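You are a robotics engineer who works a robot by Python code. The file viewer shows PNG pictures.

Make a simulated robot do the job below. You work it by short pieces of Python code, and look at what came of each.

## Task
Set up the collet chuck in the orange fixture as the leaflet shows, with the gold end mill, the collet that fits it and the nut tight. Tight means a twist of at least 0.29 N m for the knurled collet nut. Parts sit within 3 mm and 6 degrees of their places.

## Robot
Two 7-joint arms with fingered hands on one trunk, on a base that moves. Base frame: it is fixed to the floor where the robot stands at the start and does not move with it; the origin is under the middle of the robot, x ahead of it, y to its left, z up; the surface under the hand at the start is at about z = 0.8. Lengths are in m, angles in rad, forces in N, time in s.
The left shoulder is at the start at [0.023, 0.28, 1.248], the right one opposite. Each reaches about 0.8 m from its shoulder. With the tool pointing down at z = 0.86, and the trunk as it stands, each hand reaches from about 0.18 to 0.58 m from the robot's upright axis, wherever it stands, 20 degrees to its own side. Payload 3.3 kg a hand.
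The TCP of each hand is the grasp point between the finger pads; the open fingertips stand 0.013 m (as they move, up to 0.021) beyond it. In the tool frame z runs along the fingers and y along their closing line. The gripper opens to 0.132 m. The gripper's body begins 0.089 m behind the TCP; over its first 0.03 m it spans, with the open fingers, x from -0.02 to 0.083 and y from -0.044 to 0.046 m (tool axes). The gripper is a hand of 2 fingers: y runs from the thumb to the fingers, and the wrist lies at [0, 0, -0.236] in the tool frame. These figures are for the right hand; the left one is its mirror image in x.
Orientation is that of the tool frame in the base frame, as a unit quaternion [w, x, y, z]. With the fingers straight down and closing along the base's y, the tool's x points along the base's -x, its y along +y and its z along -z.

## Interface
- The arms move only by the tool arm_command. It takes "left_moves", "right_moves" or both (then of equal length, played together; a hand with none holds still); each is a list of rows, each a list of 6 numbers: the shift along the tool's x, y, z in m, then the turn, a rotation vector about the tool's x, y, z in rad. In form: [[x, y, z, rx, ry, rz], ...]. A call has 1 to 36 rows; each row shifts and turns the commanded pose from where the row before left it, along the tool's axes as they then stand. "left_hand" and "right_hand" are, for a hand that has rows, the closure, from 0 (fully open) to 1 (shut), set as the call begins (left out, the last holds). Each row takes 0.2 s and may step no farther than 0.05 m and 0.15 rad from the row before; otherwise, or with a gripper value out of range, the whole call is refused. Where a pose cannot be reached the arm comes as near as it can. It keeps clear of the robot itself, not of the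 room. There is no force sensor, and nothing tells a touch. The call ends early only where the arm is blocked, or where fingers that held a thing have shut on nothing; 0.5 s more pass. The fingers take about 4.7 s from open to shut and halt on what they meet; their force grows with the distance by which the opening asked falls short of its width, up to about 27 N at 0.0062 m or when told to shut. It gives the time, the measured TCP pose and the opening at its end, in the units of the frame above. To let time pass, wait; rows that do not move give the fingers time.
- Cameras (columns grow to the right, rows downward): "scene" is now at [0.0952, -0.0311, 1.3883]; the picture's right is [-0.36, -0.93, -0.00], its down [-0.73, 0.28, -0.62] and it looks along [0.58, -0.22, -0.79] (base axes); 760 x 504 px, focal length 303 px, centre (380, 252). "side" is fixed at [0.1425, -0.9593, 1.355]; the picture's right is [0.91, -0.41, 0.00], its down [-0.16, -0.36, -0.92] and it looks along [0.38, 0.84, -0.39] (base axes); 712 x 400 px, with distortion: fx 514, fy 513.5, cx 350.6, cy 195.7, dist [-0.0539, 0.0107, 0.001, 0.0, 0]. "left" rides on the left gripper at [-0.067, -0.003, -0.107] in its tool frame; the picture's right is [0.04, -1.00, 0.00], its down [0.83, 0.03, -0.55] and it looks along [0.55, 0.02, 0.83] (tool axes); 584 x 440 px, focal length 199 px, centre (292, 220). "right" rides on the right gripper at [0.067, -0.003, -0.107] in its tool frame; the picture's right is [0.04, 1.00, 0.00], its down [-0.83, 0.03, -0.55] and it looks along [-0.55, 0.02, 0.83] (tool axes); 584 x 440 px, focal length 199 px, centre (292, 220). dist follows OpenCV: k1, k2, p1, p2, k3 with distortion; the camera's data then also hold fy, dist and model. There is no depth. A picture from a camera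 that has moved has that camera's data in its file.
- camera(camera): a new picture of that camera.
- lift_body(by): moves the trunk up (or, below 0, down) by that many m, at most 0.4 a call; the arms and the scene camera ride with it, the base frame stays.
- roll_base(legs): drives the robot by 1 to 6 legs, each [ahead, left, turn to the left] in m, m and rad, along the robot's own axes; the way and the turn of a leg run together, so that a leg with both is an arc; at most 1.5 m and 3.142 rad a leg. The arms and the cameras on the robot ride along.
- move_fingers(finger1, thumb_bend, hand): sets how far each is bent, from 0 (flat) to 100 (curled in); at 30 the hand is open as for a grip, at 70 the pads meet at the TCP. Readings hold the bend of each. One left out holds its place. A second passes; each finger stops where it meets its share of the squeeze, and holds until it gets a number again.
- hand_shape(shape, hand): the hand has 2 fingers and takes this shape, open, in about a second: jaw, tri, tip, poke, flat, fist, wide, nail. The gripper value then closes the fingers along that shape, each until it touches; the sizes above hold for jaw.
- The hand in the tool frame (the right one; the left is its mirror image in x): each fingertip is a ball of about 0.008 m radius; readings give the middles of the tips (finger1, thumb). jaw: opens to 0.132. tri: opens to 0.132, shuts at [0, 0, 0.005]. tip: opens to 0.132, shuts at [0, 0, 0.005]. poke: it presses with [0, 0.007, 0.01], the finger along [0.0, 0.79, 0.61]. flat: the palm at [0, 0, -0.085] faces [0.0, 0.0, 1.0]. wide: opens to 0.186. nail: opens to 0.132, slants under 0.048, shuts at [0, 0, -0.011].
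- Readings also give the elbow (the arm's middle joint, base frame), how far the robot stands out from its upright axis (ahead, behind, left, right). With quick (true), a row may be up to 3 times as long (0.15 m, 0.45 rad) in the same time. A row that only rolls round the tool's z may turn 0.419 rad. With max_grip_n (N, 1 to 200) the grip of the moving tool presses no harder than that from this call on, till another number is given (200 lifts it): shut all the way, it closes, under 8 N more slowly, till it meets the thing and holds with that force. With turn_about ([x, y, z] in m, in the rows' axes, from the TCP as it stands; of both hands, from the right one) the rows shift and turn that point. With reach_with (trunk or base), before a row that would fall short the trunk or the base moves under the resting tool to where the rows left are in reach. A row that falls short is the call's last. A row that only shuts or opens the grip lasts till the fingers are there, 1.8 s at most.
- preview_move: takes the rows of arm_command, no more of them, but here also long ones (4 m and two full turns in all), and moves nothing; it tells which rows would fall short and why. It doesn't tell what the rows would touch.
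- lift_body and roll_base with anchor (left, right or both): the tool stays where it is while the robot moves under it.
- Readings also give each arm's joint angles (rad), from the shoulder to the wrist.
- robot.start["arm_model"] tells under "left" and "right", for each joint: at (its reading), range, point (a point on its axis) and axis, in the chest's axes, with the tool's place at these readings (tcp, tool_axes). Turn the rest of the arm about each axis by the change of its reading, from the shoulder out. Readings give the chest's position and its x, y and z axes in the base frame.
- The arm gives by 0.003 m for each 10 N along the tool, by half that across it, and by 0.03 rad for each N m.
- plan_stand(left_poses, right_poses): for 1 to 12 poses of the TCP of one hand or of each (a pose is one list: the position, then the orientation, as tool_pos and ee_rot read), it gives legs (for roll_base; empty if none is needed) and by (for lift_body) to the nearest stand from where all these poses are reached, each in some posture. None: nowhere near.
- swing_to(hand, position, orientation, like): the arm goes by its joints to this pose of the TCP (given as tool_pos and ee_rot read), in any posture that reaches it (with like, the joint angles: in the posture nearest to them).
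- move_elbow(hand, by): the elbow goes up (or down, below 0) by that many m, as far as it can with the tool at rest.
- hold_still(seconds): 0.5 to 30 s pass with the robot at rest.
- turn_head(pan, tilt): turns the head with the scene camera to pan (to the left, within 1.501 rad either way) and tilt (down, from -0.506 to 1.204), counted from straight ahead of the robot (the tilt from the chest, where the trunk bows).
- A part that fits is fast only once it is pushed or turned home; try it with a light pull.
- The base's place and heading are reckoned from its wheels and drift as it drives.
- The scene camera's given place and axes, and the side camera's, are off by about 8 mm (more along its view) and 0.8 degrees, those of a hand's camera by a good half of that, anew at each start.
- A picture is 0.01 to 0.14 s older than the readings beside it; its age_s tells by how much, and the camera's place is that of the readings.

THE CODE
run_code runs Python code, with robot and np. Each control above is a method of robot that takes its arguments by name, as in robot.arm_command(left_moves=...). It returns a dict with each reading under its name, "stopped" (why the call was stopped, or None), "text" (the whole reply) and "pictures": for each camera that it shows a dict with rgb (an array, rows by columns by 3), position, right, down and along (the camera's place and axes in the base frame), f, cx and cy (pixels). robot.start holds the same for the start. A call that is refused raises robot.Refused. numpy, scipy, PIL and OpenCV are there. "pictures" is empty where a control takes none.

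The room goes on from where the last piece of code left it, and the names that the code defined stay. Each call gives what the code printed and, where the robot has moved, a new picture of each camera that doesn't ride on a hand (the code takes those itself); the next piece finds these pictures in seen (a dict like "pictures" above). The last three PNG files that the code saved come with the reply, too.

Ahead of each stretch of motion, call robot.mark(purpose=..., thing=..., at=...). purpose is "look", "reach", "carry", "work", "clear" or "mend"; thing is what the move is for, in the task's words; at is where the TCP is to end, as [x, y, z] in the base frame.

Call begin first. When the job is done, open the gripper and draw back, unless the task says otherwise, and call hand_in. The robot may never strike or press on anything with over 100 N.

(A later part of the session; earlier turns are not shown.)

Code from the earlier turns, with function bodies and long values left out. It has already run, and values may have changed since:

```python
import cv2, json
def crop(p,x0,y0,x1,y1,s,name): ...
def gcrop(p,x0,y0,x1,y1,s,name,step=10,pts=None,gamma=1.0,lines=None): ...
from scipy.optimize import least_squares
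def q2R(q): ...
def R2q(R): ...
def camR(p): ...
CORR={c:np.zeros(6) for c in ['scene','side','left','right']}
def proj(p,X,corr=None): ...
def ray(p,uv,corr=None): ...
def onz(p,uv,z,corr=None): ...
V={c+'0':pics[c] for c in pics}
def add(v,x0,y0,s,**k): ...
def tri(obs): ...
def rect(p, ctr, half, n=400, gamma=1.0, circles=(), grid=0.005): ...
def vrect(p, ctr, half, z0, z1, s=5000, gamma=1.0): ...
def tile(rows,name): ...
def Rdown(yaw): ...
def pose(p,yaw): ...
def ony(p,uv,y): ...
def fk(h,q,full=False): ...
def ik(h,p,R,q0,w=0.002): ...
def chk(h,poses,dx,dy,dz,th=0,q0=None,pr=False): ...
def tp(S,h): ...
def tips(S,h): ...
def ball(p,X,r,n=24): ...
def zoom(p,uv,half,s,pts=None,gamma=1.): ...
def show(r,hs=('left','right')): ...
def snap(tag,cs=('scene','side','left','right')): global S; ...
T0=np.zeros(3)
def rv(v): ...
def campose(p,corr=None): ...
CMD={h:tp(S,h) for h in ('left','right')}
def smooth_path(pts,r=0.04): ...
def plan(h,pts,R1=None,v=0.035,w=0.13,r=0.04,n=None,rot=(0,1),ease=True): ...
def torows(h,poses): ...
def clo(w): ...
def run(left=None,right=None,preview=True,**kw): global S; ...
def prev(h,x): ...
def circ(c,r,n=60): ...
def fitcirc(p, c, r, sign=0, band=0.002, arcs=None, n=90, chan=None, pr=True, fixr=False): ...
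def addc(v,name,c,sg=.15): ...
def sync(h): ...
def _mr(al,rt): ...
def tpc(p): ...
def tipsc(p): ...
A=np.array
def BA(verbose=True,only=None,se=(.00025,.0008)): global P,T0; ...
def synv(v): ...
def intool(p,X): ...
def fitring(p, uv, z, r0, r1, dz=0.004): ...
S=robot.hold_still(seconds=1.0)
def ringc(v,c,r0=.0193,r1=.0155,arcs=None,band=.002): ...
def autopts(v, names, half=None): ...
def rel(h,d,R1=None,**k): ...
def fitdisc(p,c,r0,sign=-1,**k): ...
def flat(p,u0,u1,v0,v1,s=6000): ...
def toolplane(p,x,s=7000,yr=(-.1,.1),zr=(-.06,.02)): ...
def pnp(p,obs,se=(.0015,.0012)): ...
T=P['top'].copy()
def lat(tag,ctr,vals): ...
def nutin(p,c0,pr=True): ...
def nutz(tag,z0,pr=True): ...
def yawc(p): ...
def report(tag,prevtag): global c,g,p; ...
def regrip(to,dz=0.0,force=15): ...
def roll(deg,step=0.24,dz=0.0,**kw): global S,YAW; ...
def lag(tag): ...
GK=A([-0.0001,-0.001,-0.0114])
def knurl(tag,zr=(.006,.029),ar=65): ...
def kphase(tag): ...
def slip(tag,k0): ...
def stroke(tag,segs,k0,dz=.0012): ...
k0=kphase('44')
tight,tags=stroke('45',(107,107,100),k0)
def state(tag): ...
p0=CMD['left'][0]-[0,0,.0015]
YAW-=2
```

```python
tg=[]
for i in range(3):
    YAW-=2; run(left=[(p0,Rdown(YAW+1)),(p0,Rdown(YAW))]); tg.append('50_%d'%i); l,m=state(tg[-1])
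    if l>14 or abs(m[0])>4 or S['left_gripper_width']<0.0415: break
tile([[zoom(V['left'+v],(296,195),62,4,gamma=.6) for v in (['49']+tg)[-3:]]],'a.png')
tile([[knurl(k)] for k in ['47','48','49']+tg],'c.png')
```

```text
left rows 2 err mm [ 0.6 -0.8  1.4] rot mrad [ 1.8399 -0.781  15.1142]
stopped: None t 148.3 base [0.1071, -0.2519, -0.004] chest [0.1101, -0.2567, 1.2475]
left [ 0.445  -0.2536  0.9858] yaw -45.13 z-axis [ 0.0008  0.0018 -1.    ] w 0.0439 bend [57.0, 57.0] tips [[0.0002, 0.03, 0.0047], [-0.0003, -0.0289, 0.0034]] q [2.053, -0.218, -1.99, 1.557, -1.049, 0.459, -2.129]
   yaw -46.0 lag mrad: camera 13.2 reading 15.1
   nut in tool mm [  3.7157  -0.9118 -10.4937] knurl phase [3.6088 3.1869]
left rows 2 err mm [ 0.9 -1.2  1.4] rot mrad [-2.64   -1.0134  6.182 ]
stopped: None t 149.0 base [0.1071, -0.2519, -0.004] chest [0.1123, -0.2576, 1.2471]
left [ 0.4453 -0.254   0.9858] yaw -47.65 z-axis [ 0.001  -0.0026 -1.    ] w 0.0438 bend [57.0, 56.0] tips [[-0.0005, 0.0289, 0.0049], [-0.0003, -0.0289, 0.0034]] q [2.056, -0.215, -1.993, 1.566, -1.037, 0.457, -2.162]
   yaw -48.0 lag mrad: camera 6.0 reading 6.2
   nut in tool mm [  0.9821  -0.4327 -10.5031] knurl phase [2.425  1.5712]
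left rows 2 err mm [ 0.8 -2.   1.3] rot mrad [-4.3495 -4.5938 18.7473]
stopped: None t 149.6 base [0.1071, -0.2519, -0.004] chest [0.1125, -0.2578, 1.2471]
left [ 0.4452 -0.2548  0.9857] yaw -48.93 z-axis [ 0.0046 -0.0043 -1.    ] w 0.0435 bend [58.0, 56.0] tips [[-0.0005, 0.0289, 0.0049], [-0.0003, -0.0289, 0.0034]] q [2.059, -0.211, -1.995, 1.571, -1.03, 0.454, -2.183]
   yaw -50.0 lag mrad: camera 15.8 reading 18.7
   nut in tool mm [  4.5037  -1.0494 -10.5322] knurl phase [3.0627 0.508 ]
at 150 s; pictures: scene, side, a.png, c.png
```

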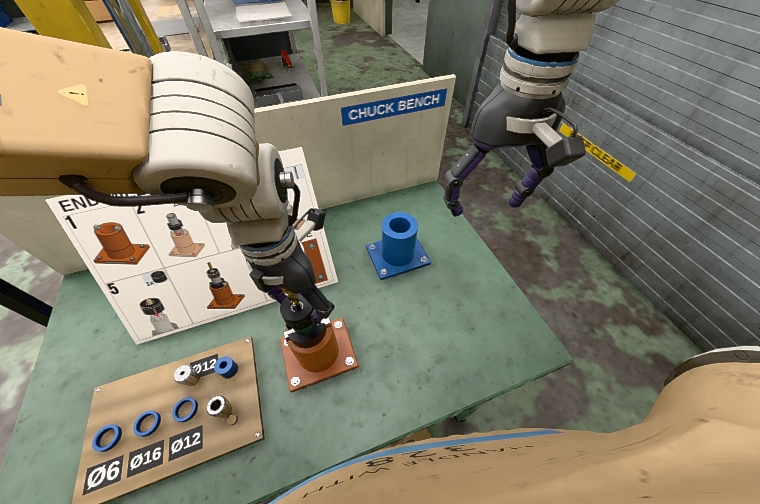

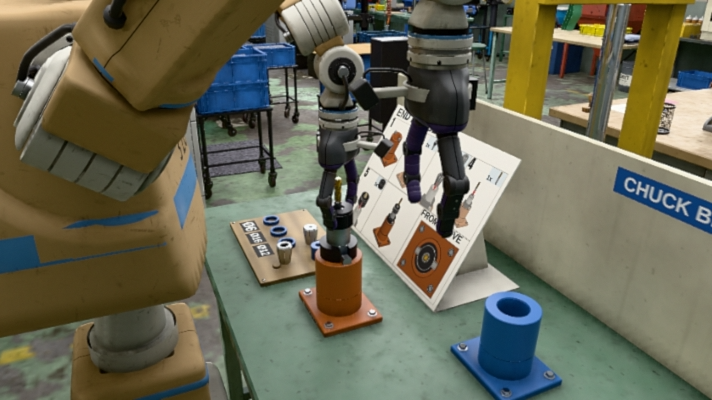

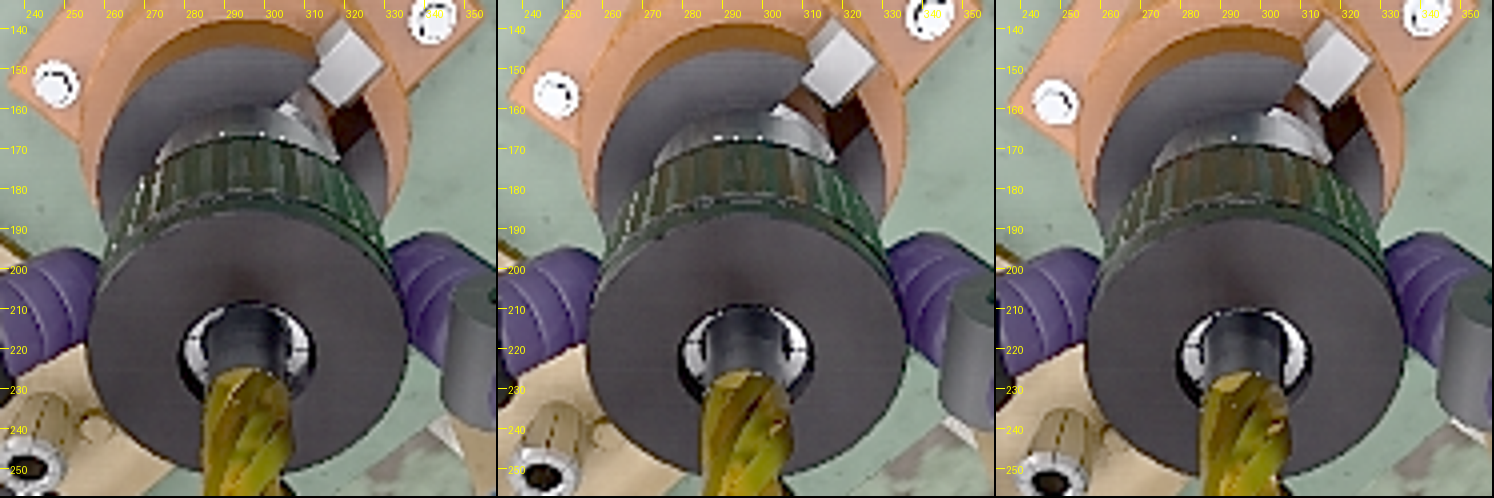

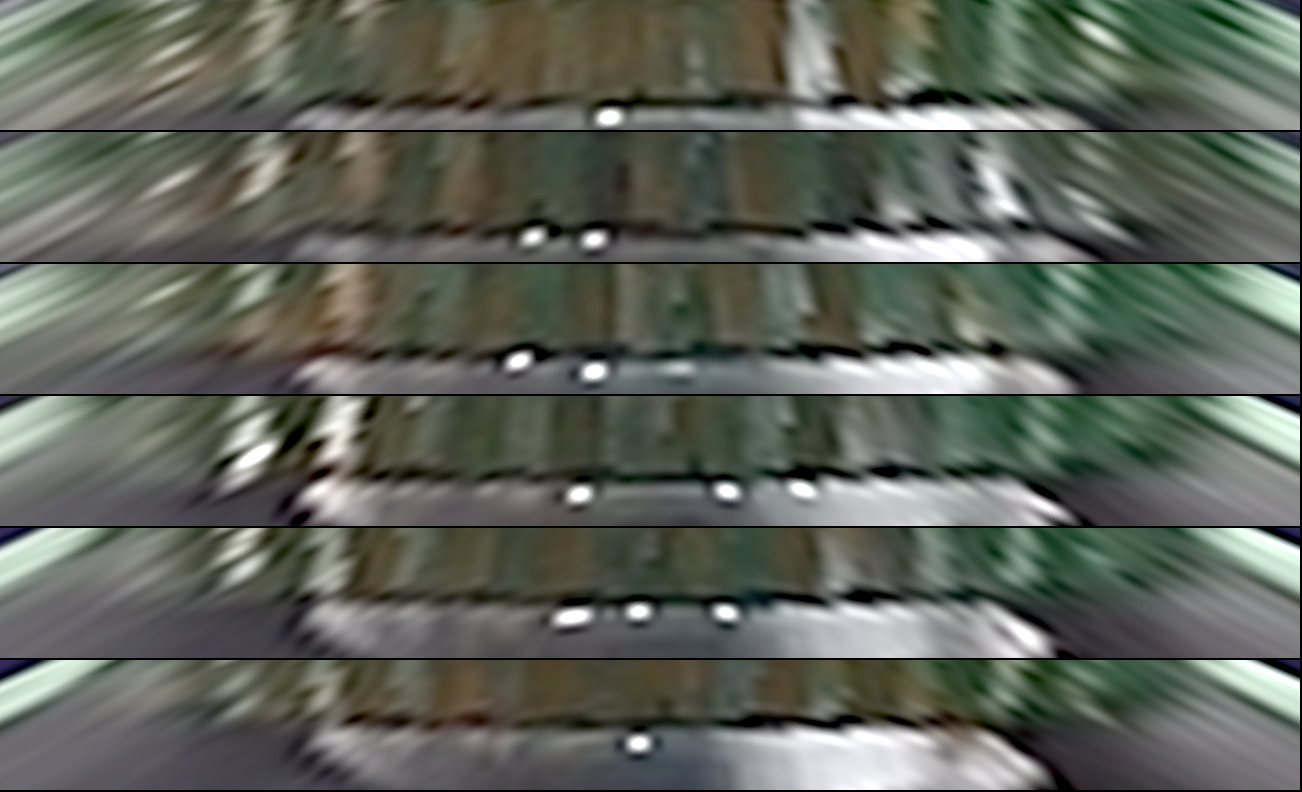

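```python
robot.mark(purpose='clear',thing='knurled collet nut',at=[0.42,0.0,1.13])
run(left=[CMD['left']]*4,left_hand=clo(0.075))
lag('51'); g=A([0,-.001,-.012]); report('51','50_2')
# spring-back from the pictures alone: still features on the table and leaflet
a,b=V['left50_2'],V['left51']
ga,gb=[cv2.cvtColor(x['rgb'],cv2.COLOR_RGB2GRAY) for x in(a,b)]
mask=np.zeros(ga.shape,np.uint8); mask[5:345,5:-5]=255; mask[125:,135:455]=0
f=cv2.goodFeaturesToTrack(ga,300,.01,6,mask=mask); f2,st,er=cv2.calcOpticalFlowPyrLK(ga,gb,f,None,winSize=(15,15))
f=f[st[:,0]==1,0]+.5; f2=f2[st[:,0]==1,0]+.5
X=np.array([onz(a,u,.805) for u in f]); ok=(X[:,0]>.26)&(X[:,0]<.59)&(X[:,1]>-.7)&(X[:,1]<.26)&np.array([ray(a,u)[1][2]<-.2 for u in f])
s=least_squares(lambda e:np.r_[(proj(b,X[ok],(CORR['left'],T0,e))-f2[ok]).ravel()/.2,e/np.array([.003]*3+[.01]*3)],np.zeros(6),x_scale=1e-3,loss='cauchy')
sb=np.radians(yawc(a)-yawc(b))-s.x[5]; print(ok.sum(),'features; spring-back mrad',sb*1e3,'-> N m',sb/.03)
```

```text
left rows 4 err mm [-0.1 -0.2  1. ] rot mrad [-4.4731 -0.1222 -3.6121]
stopped: None t 151.3 base [0.1071, -0.2519, -0.004] chest [0.1116, -0.2556, 1.2478]
left [ 0.4443 -0.253   0.9854] yaw -50.21 z-axis [ 0.0001 -0.0045 -1.    ] w 0.0746 bend [47.0, 47.0] tips [[0.0, 0.0448, 0.0055], [0.0001, -0.0459, 0.0051]] q [2.059, -0.215, -2.0, 1.573, -1.028, 0.457, -2.203]
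   yaw -50.0 lag mrad: camera -4.9 reading -3.6
tcp [ 0.4443 -0.2527  0.9856] cmd [ 0.4444 -0.2528  0.9844] z [ 0.0023 -0.0012 -1.    ] yaw lag mrad -4.9
nut [ 0.433  -0.2401  0.9693] tool mm [16.9696 -0.5969 16.3114] hole [17.3139 -0.1402 16.1306] 0.010235117871408086
nut top z / lateral mm (side,right,scene): [ 0.9724 -1.8671  0.9729 -0.2117  0.9711 -0.9335]
26 features; spring-back mrad 16.96285480709118 -> N m 0.5654284935697059
at 151 s; pictures: scene, side, a.png, b.png
```

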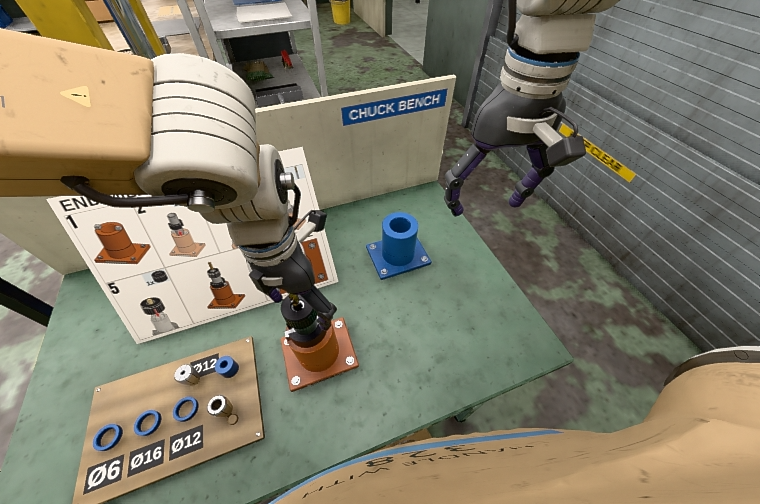

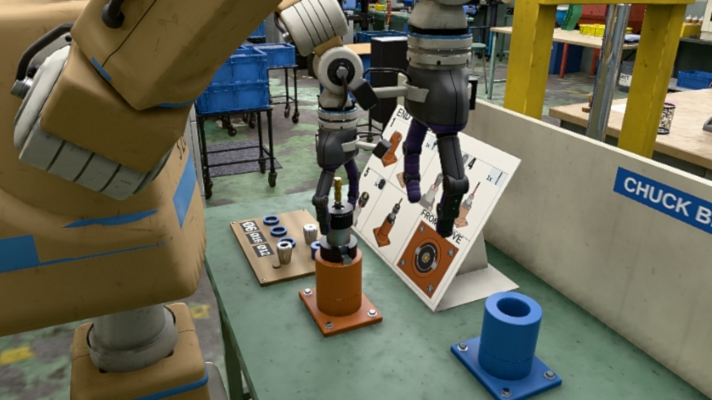

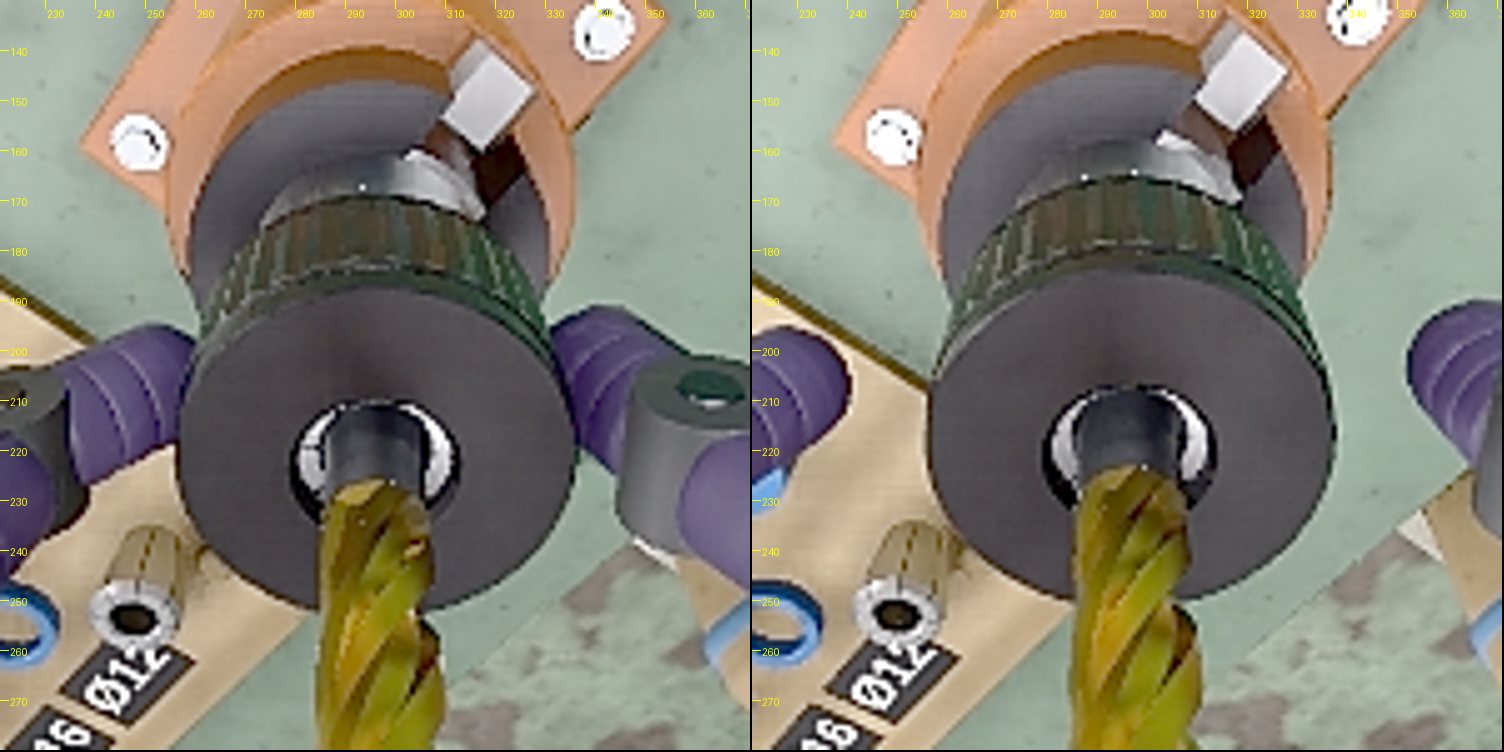

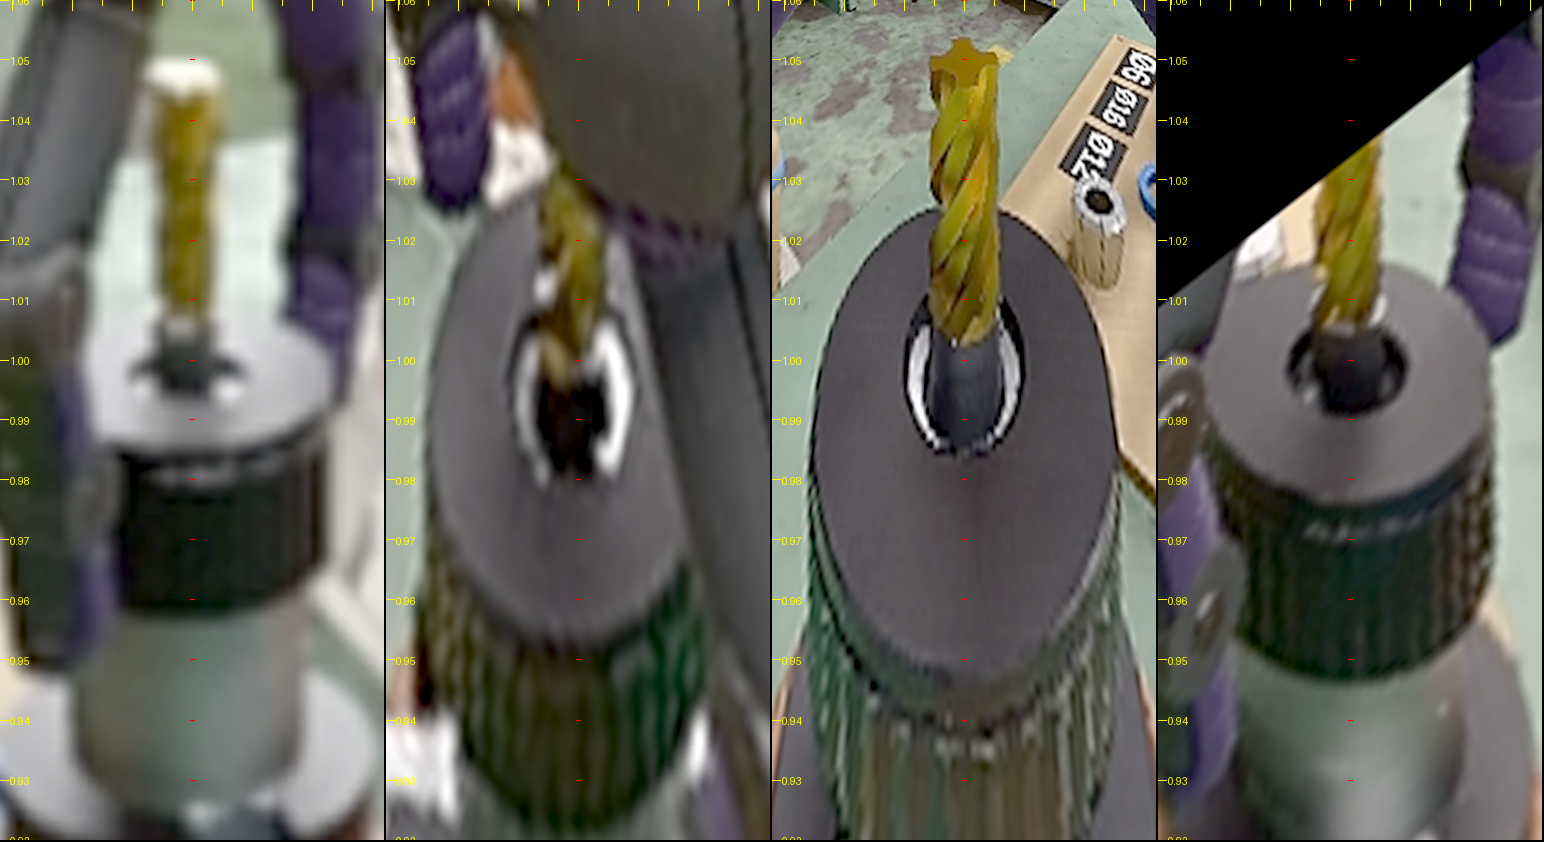

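```python
p0=CMD['left'][0]
x=plan('left',[[p0[0],p0[1],1.105],[0.42,0.0,1.13]],Rdown(-10),v=0.035,r=0.035,rot=(.3,1))
t=prev('left',x)
if t.startswith('every row'):
    run(left=x,left_hand=0.0)
snap('52'); nutz('52',0.997)
tile([[vrect(V[v],T,.048,.87,1.06,4200,.6) for v in ['side25','side52','right52']]+[flat(V['right8'],.38,.55,.02,.47)]],'a.png')
tile([[rect(V[v],[.43,-.12,.848],.2,700,grid=.05) for v in ['scene1','scene52']]],'b.png')
for n,r in (('c6',.0135),('c16',.0135)): print(n,P[n],end=' '); fitcirc(V['scene52'],P[n],r,-1,band=.002)
```

```text
every row is in reach
left fingertips at the last pose, as now bent (base frame): [[0.428, 0.044, 1.125], [0.412, -0.045, 1.125]]
left rows 13 err mm [-0.4  0.7  0.2] rot mrad [-4.1592 -1.6438 -3.7085]
stopped: None t 155.0 base [0.1071, -0.2519, -0.004] chest [0.1109, -0.254, 1.248]
left [0.4196 0.0007 1.1302] yaw -10.21 z-axis [ 0.0016 -0.0042 -1.    ] w 0.1313 bend [30.0, 30.0] tips [[-0.0003, 0.0741, 0.0047], [0.0006, -0.0746, 0.005]] q [2.555, 0.607, -2.075, 2.114, -1.255, 0.707, -1.899]
nut top z / lateral mm (side,right,scene): [ 0.9968 -0.9239  0.9975 -0.675   0.9961 -0.774 ]
c6 [ 0.4756 -0.0248  0.8487] circle [ 0.4752 -0.0252  0.8487] r 0.01364 mad mm 0.169
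c16 [ 0.4007 -0.0773  0.8484] circle [ 0.4004 -0.0776  0.8484] r 0.01372 mad mm 0.155
at 155 s; pictures: scene, side, a.png, b.png
```

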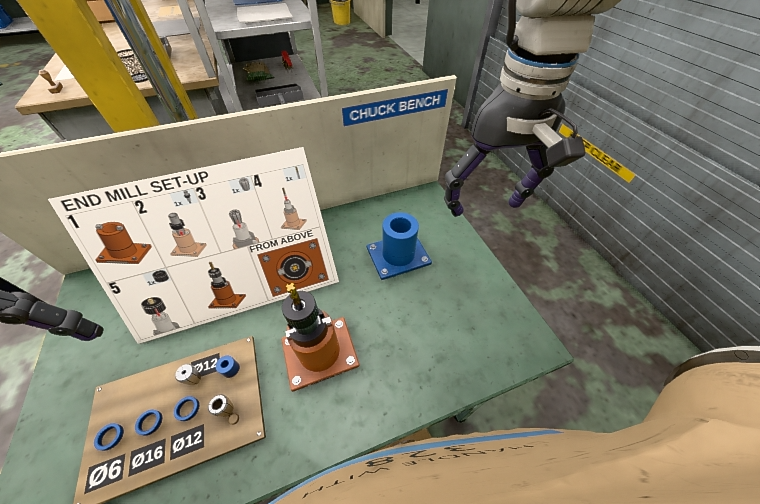

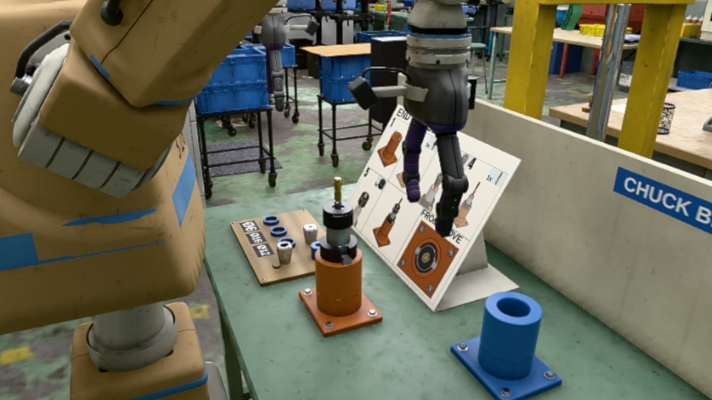

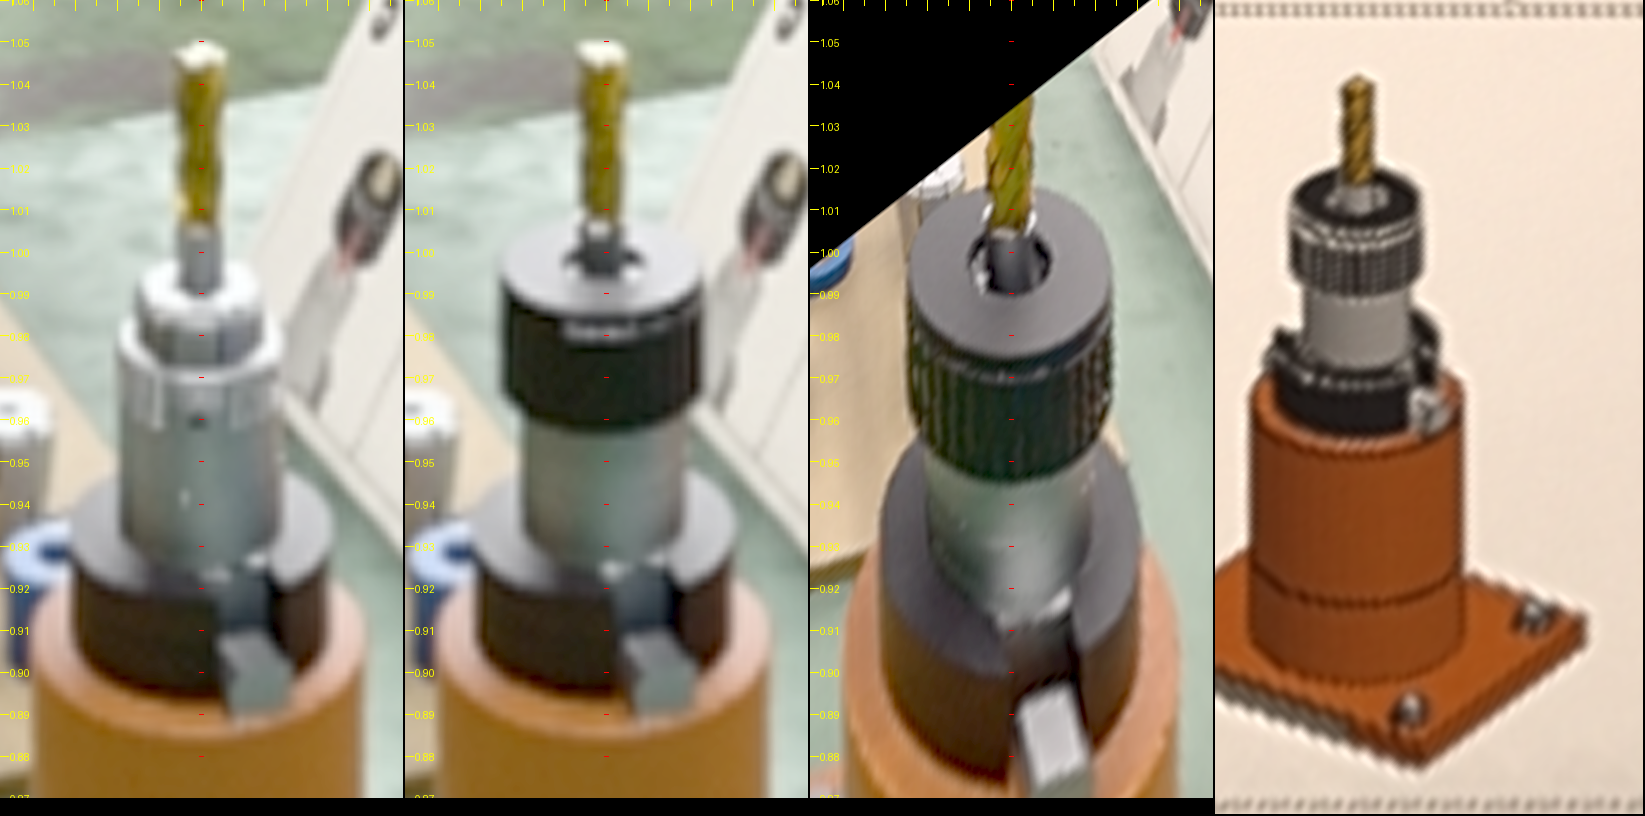

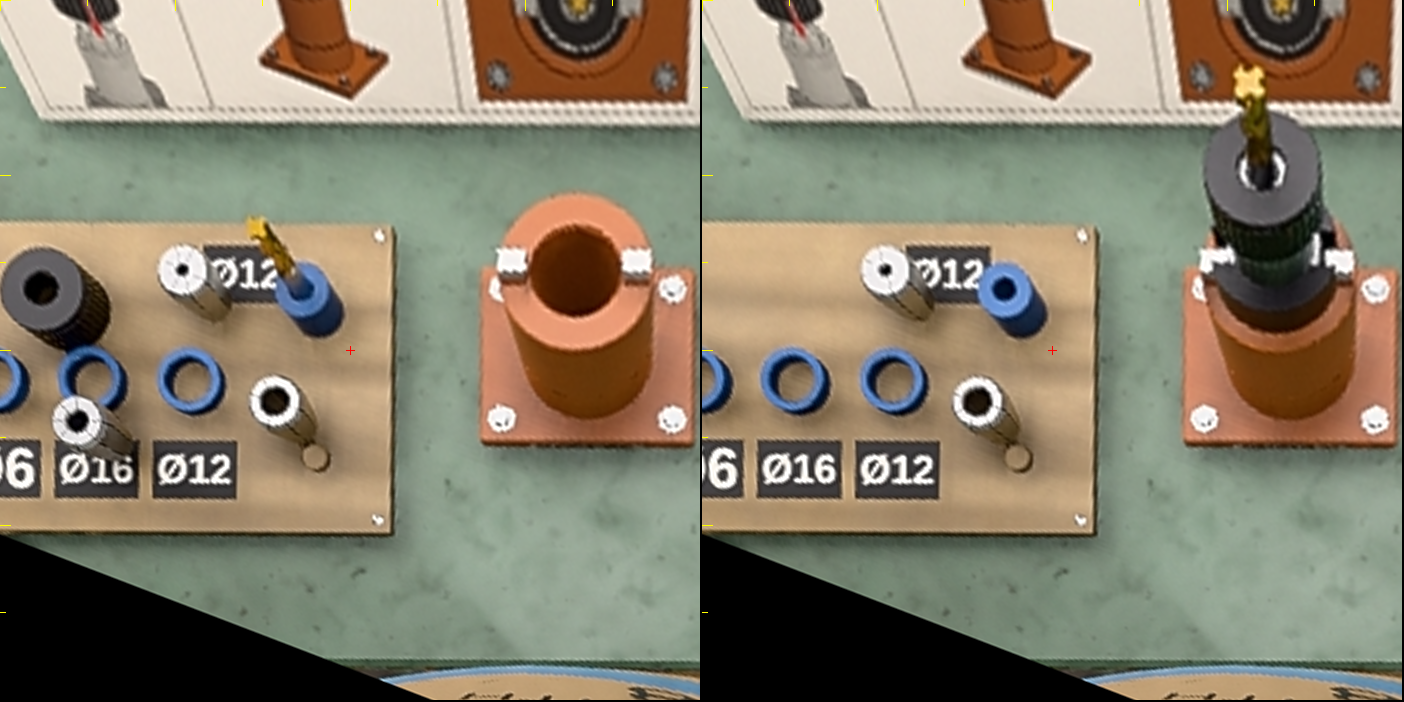

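Request:
hand_in()

```text
Handed in.
```

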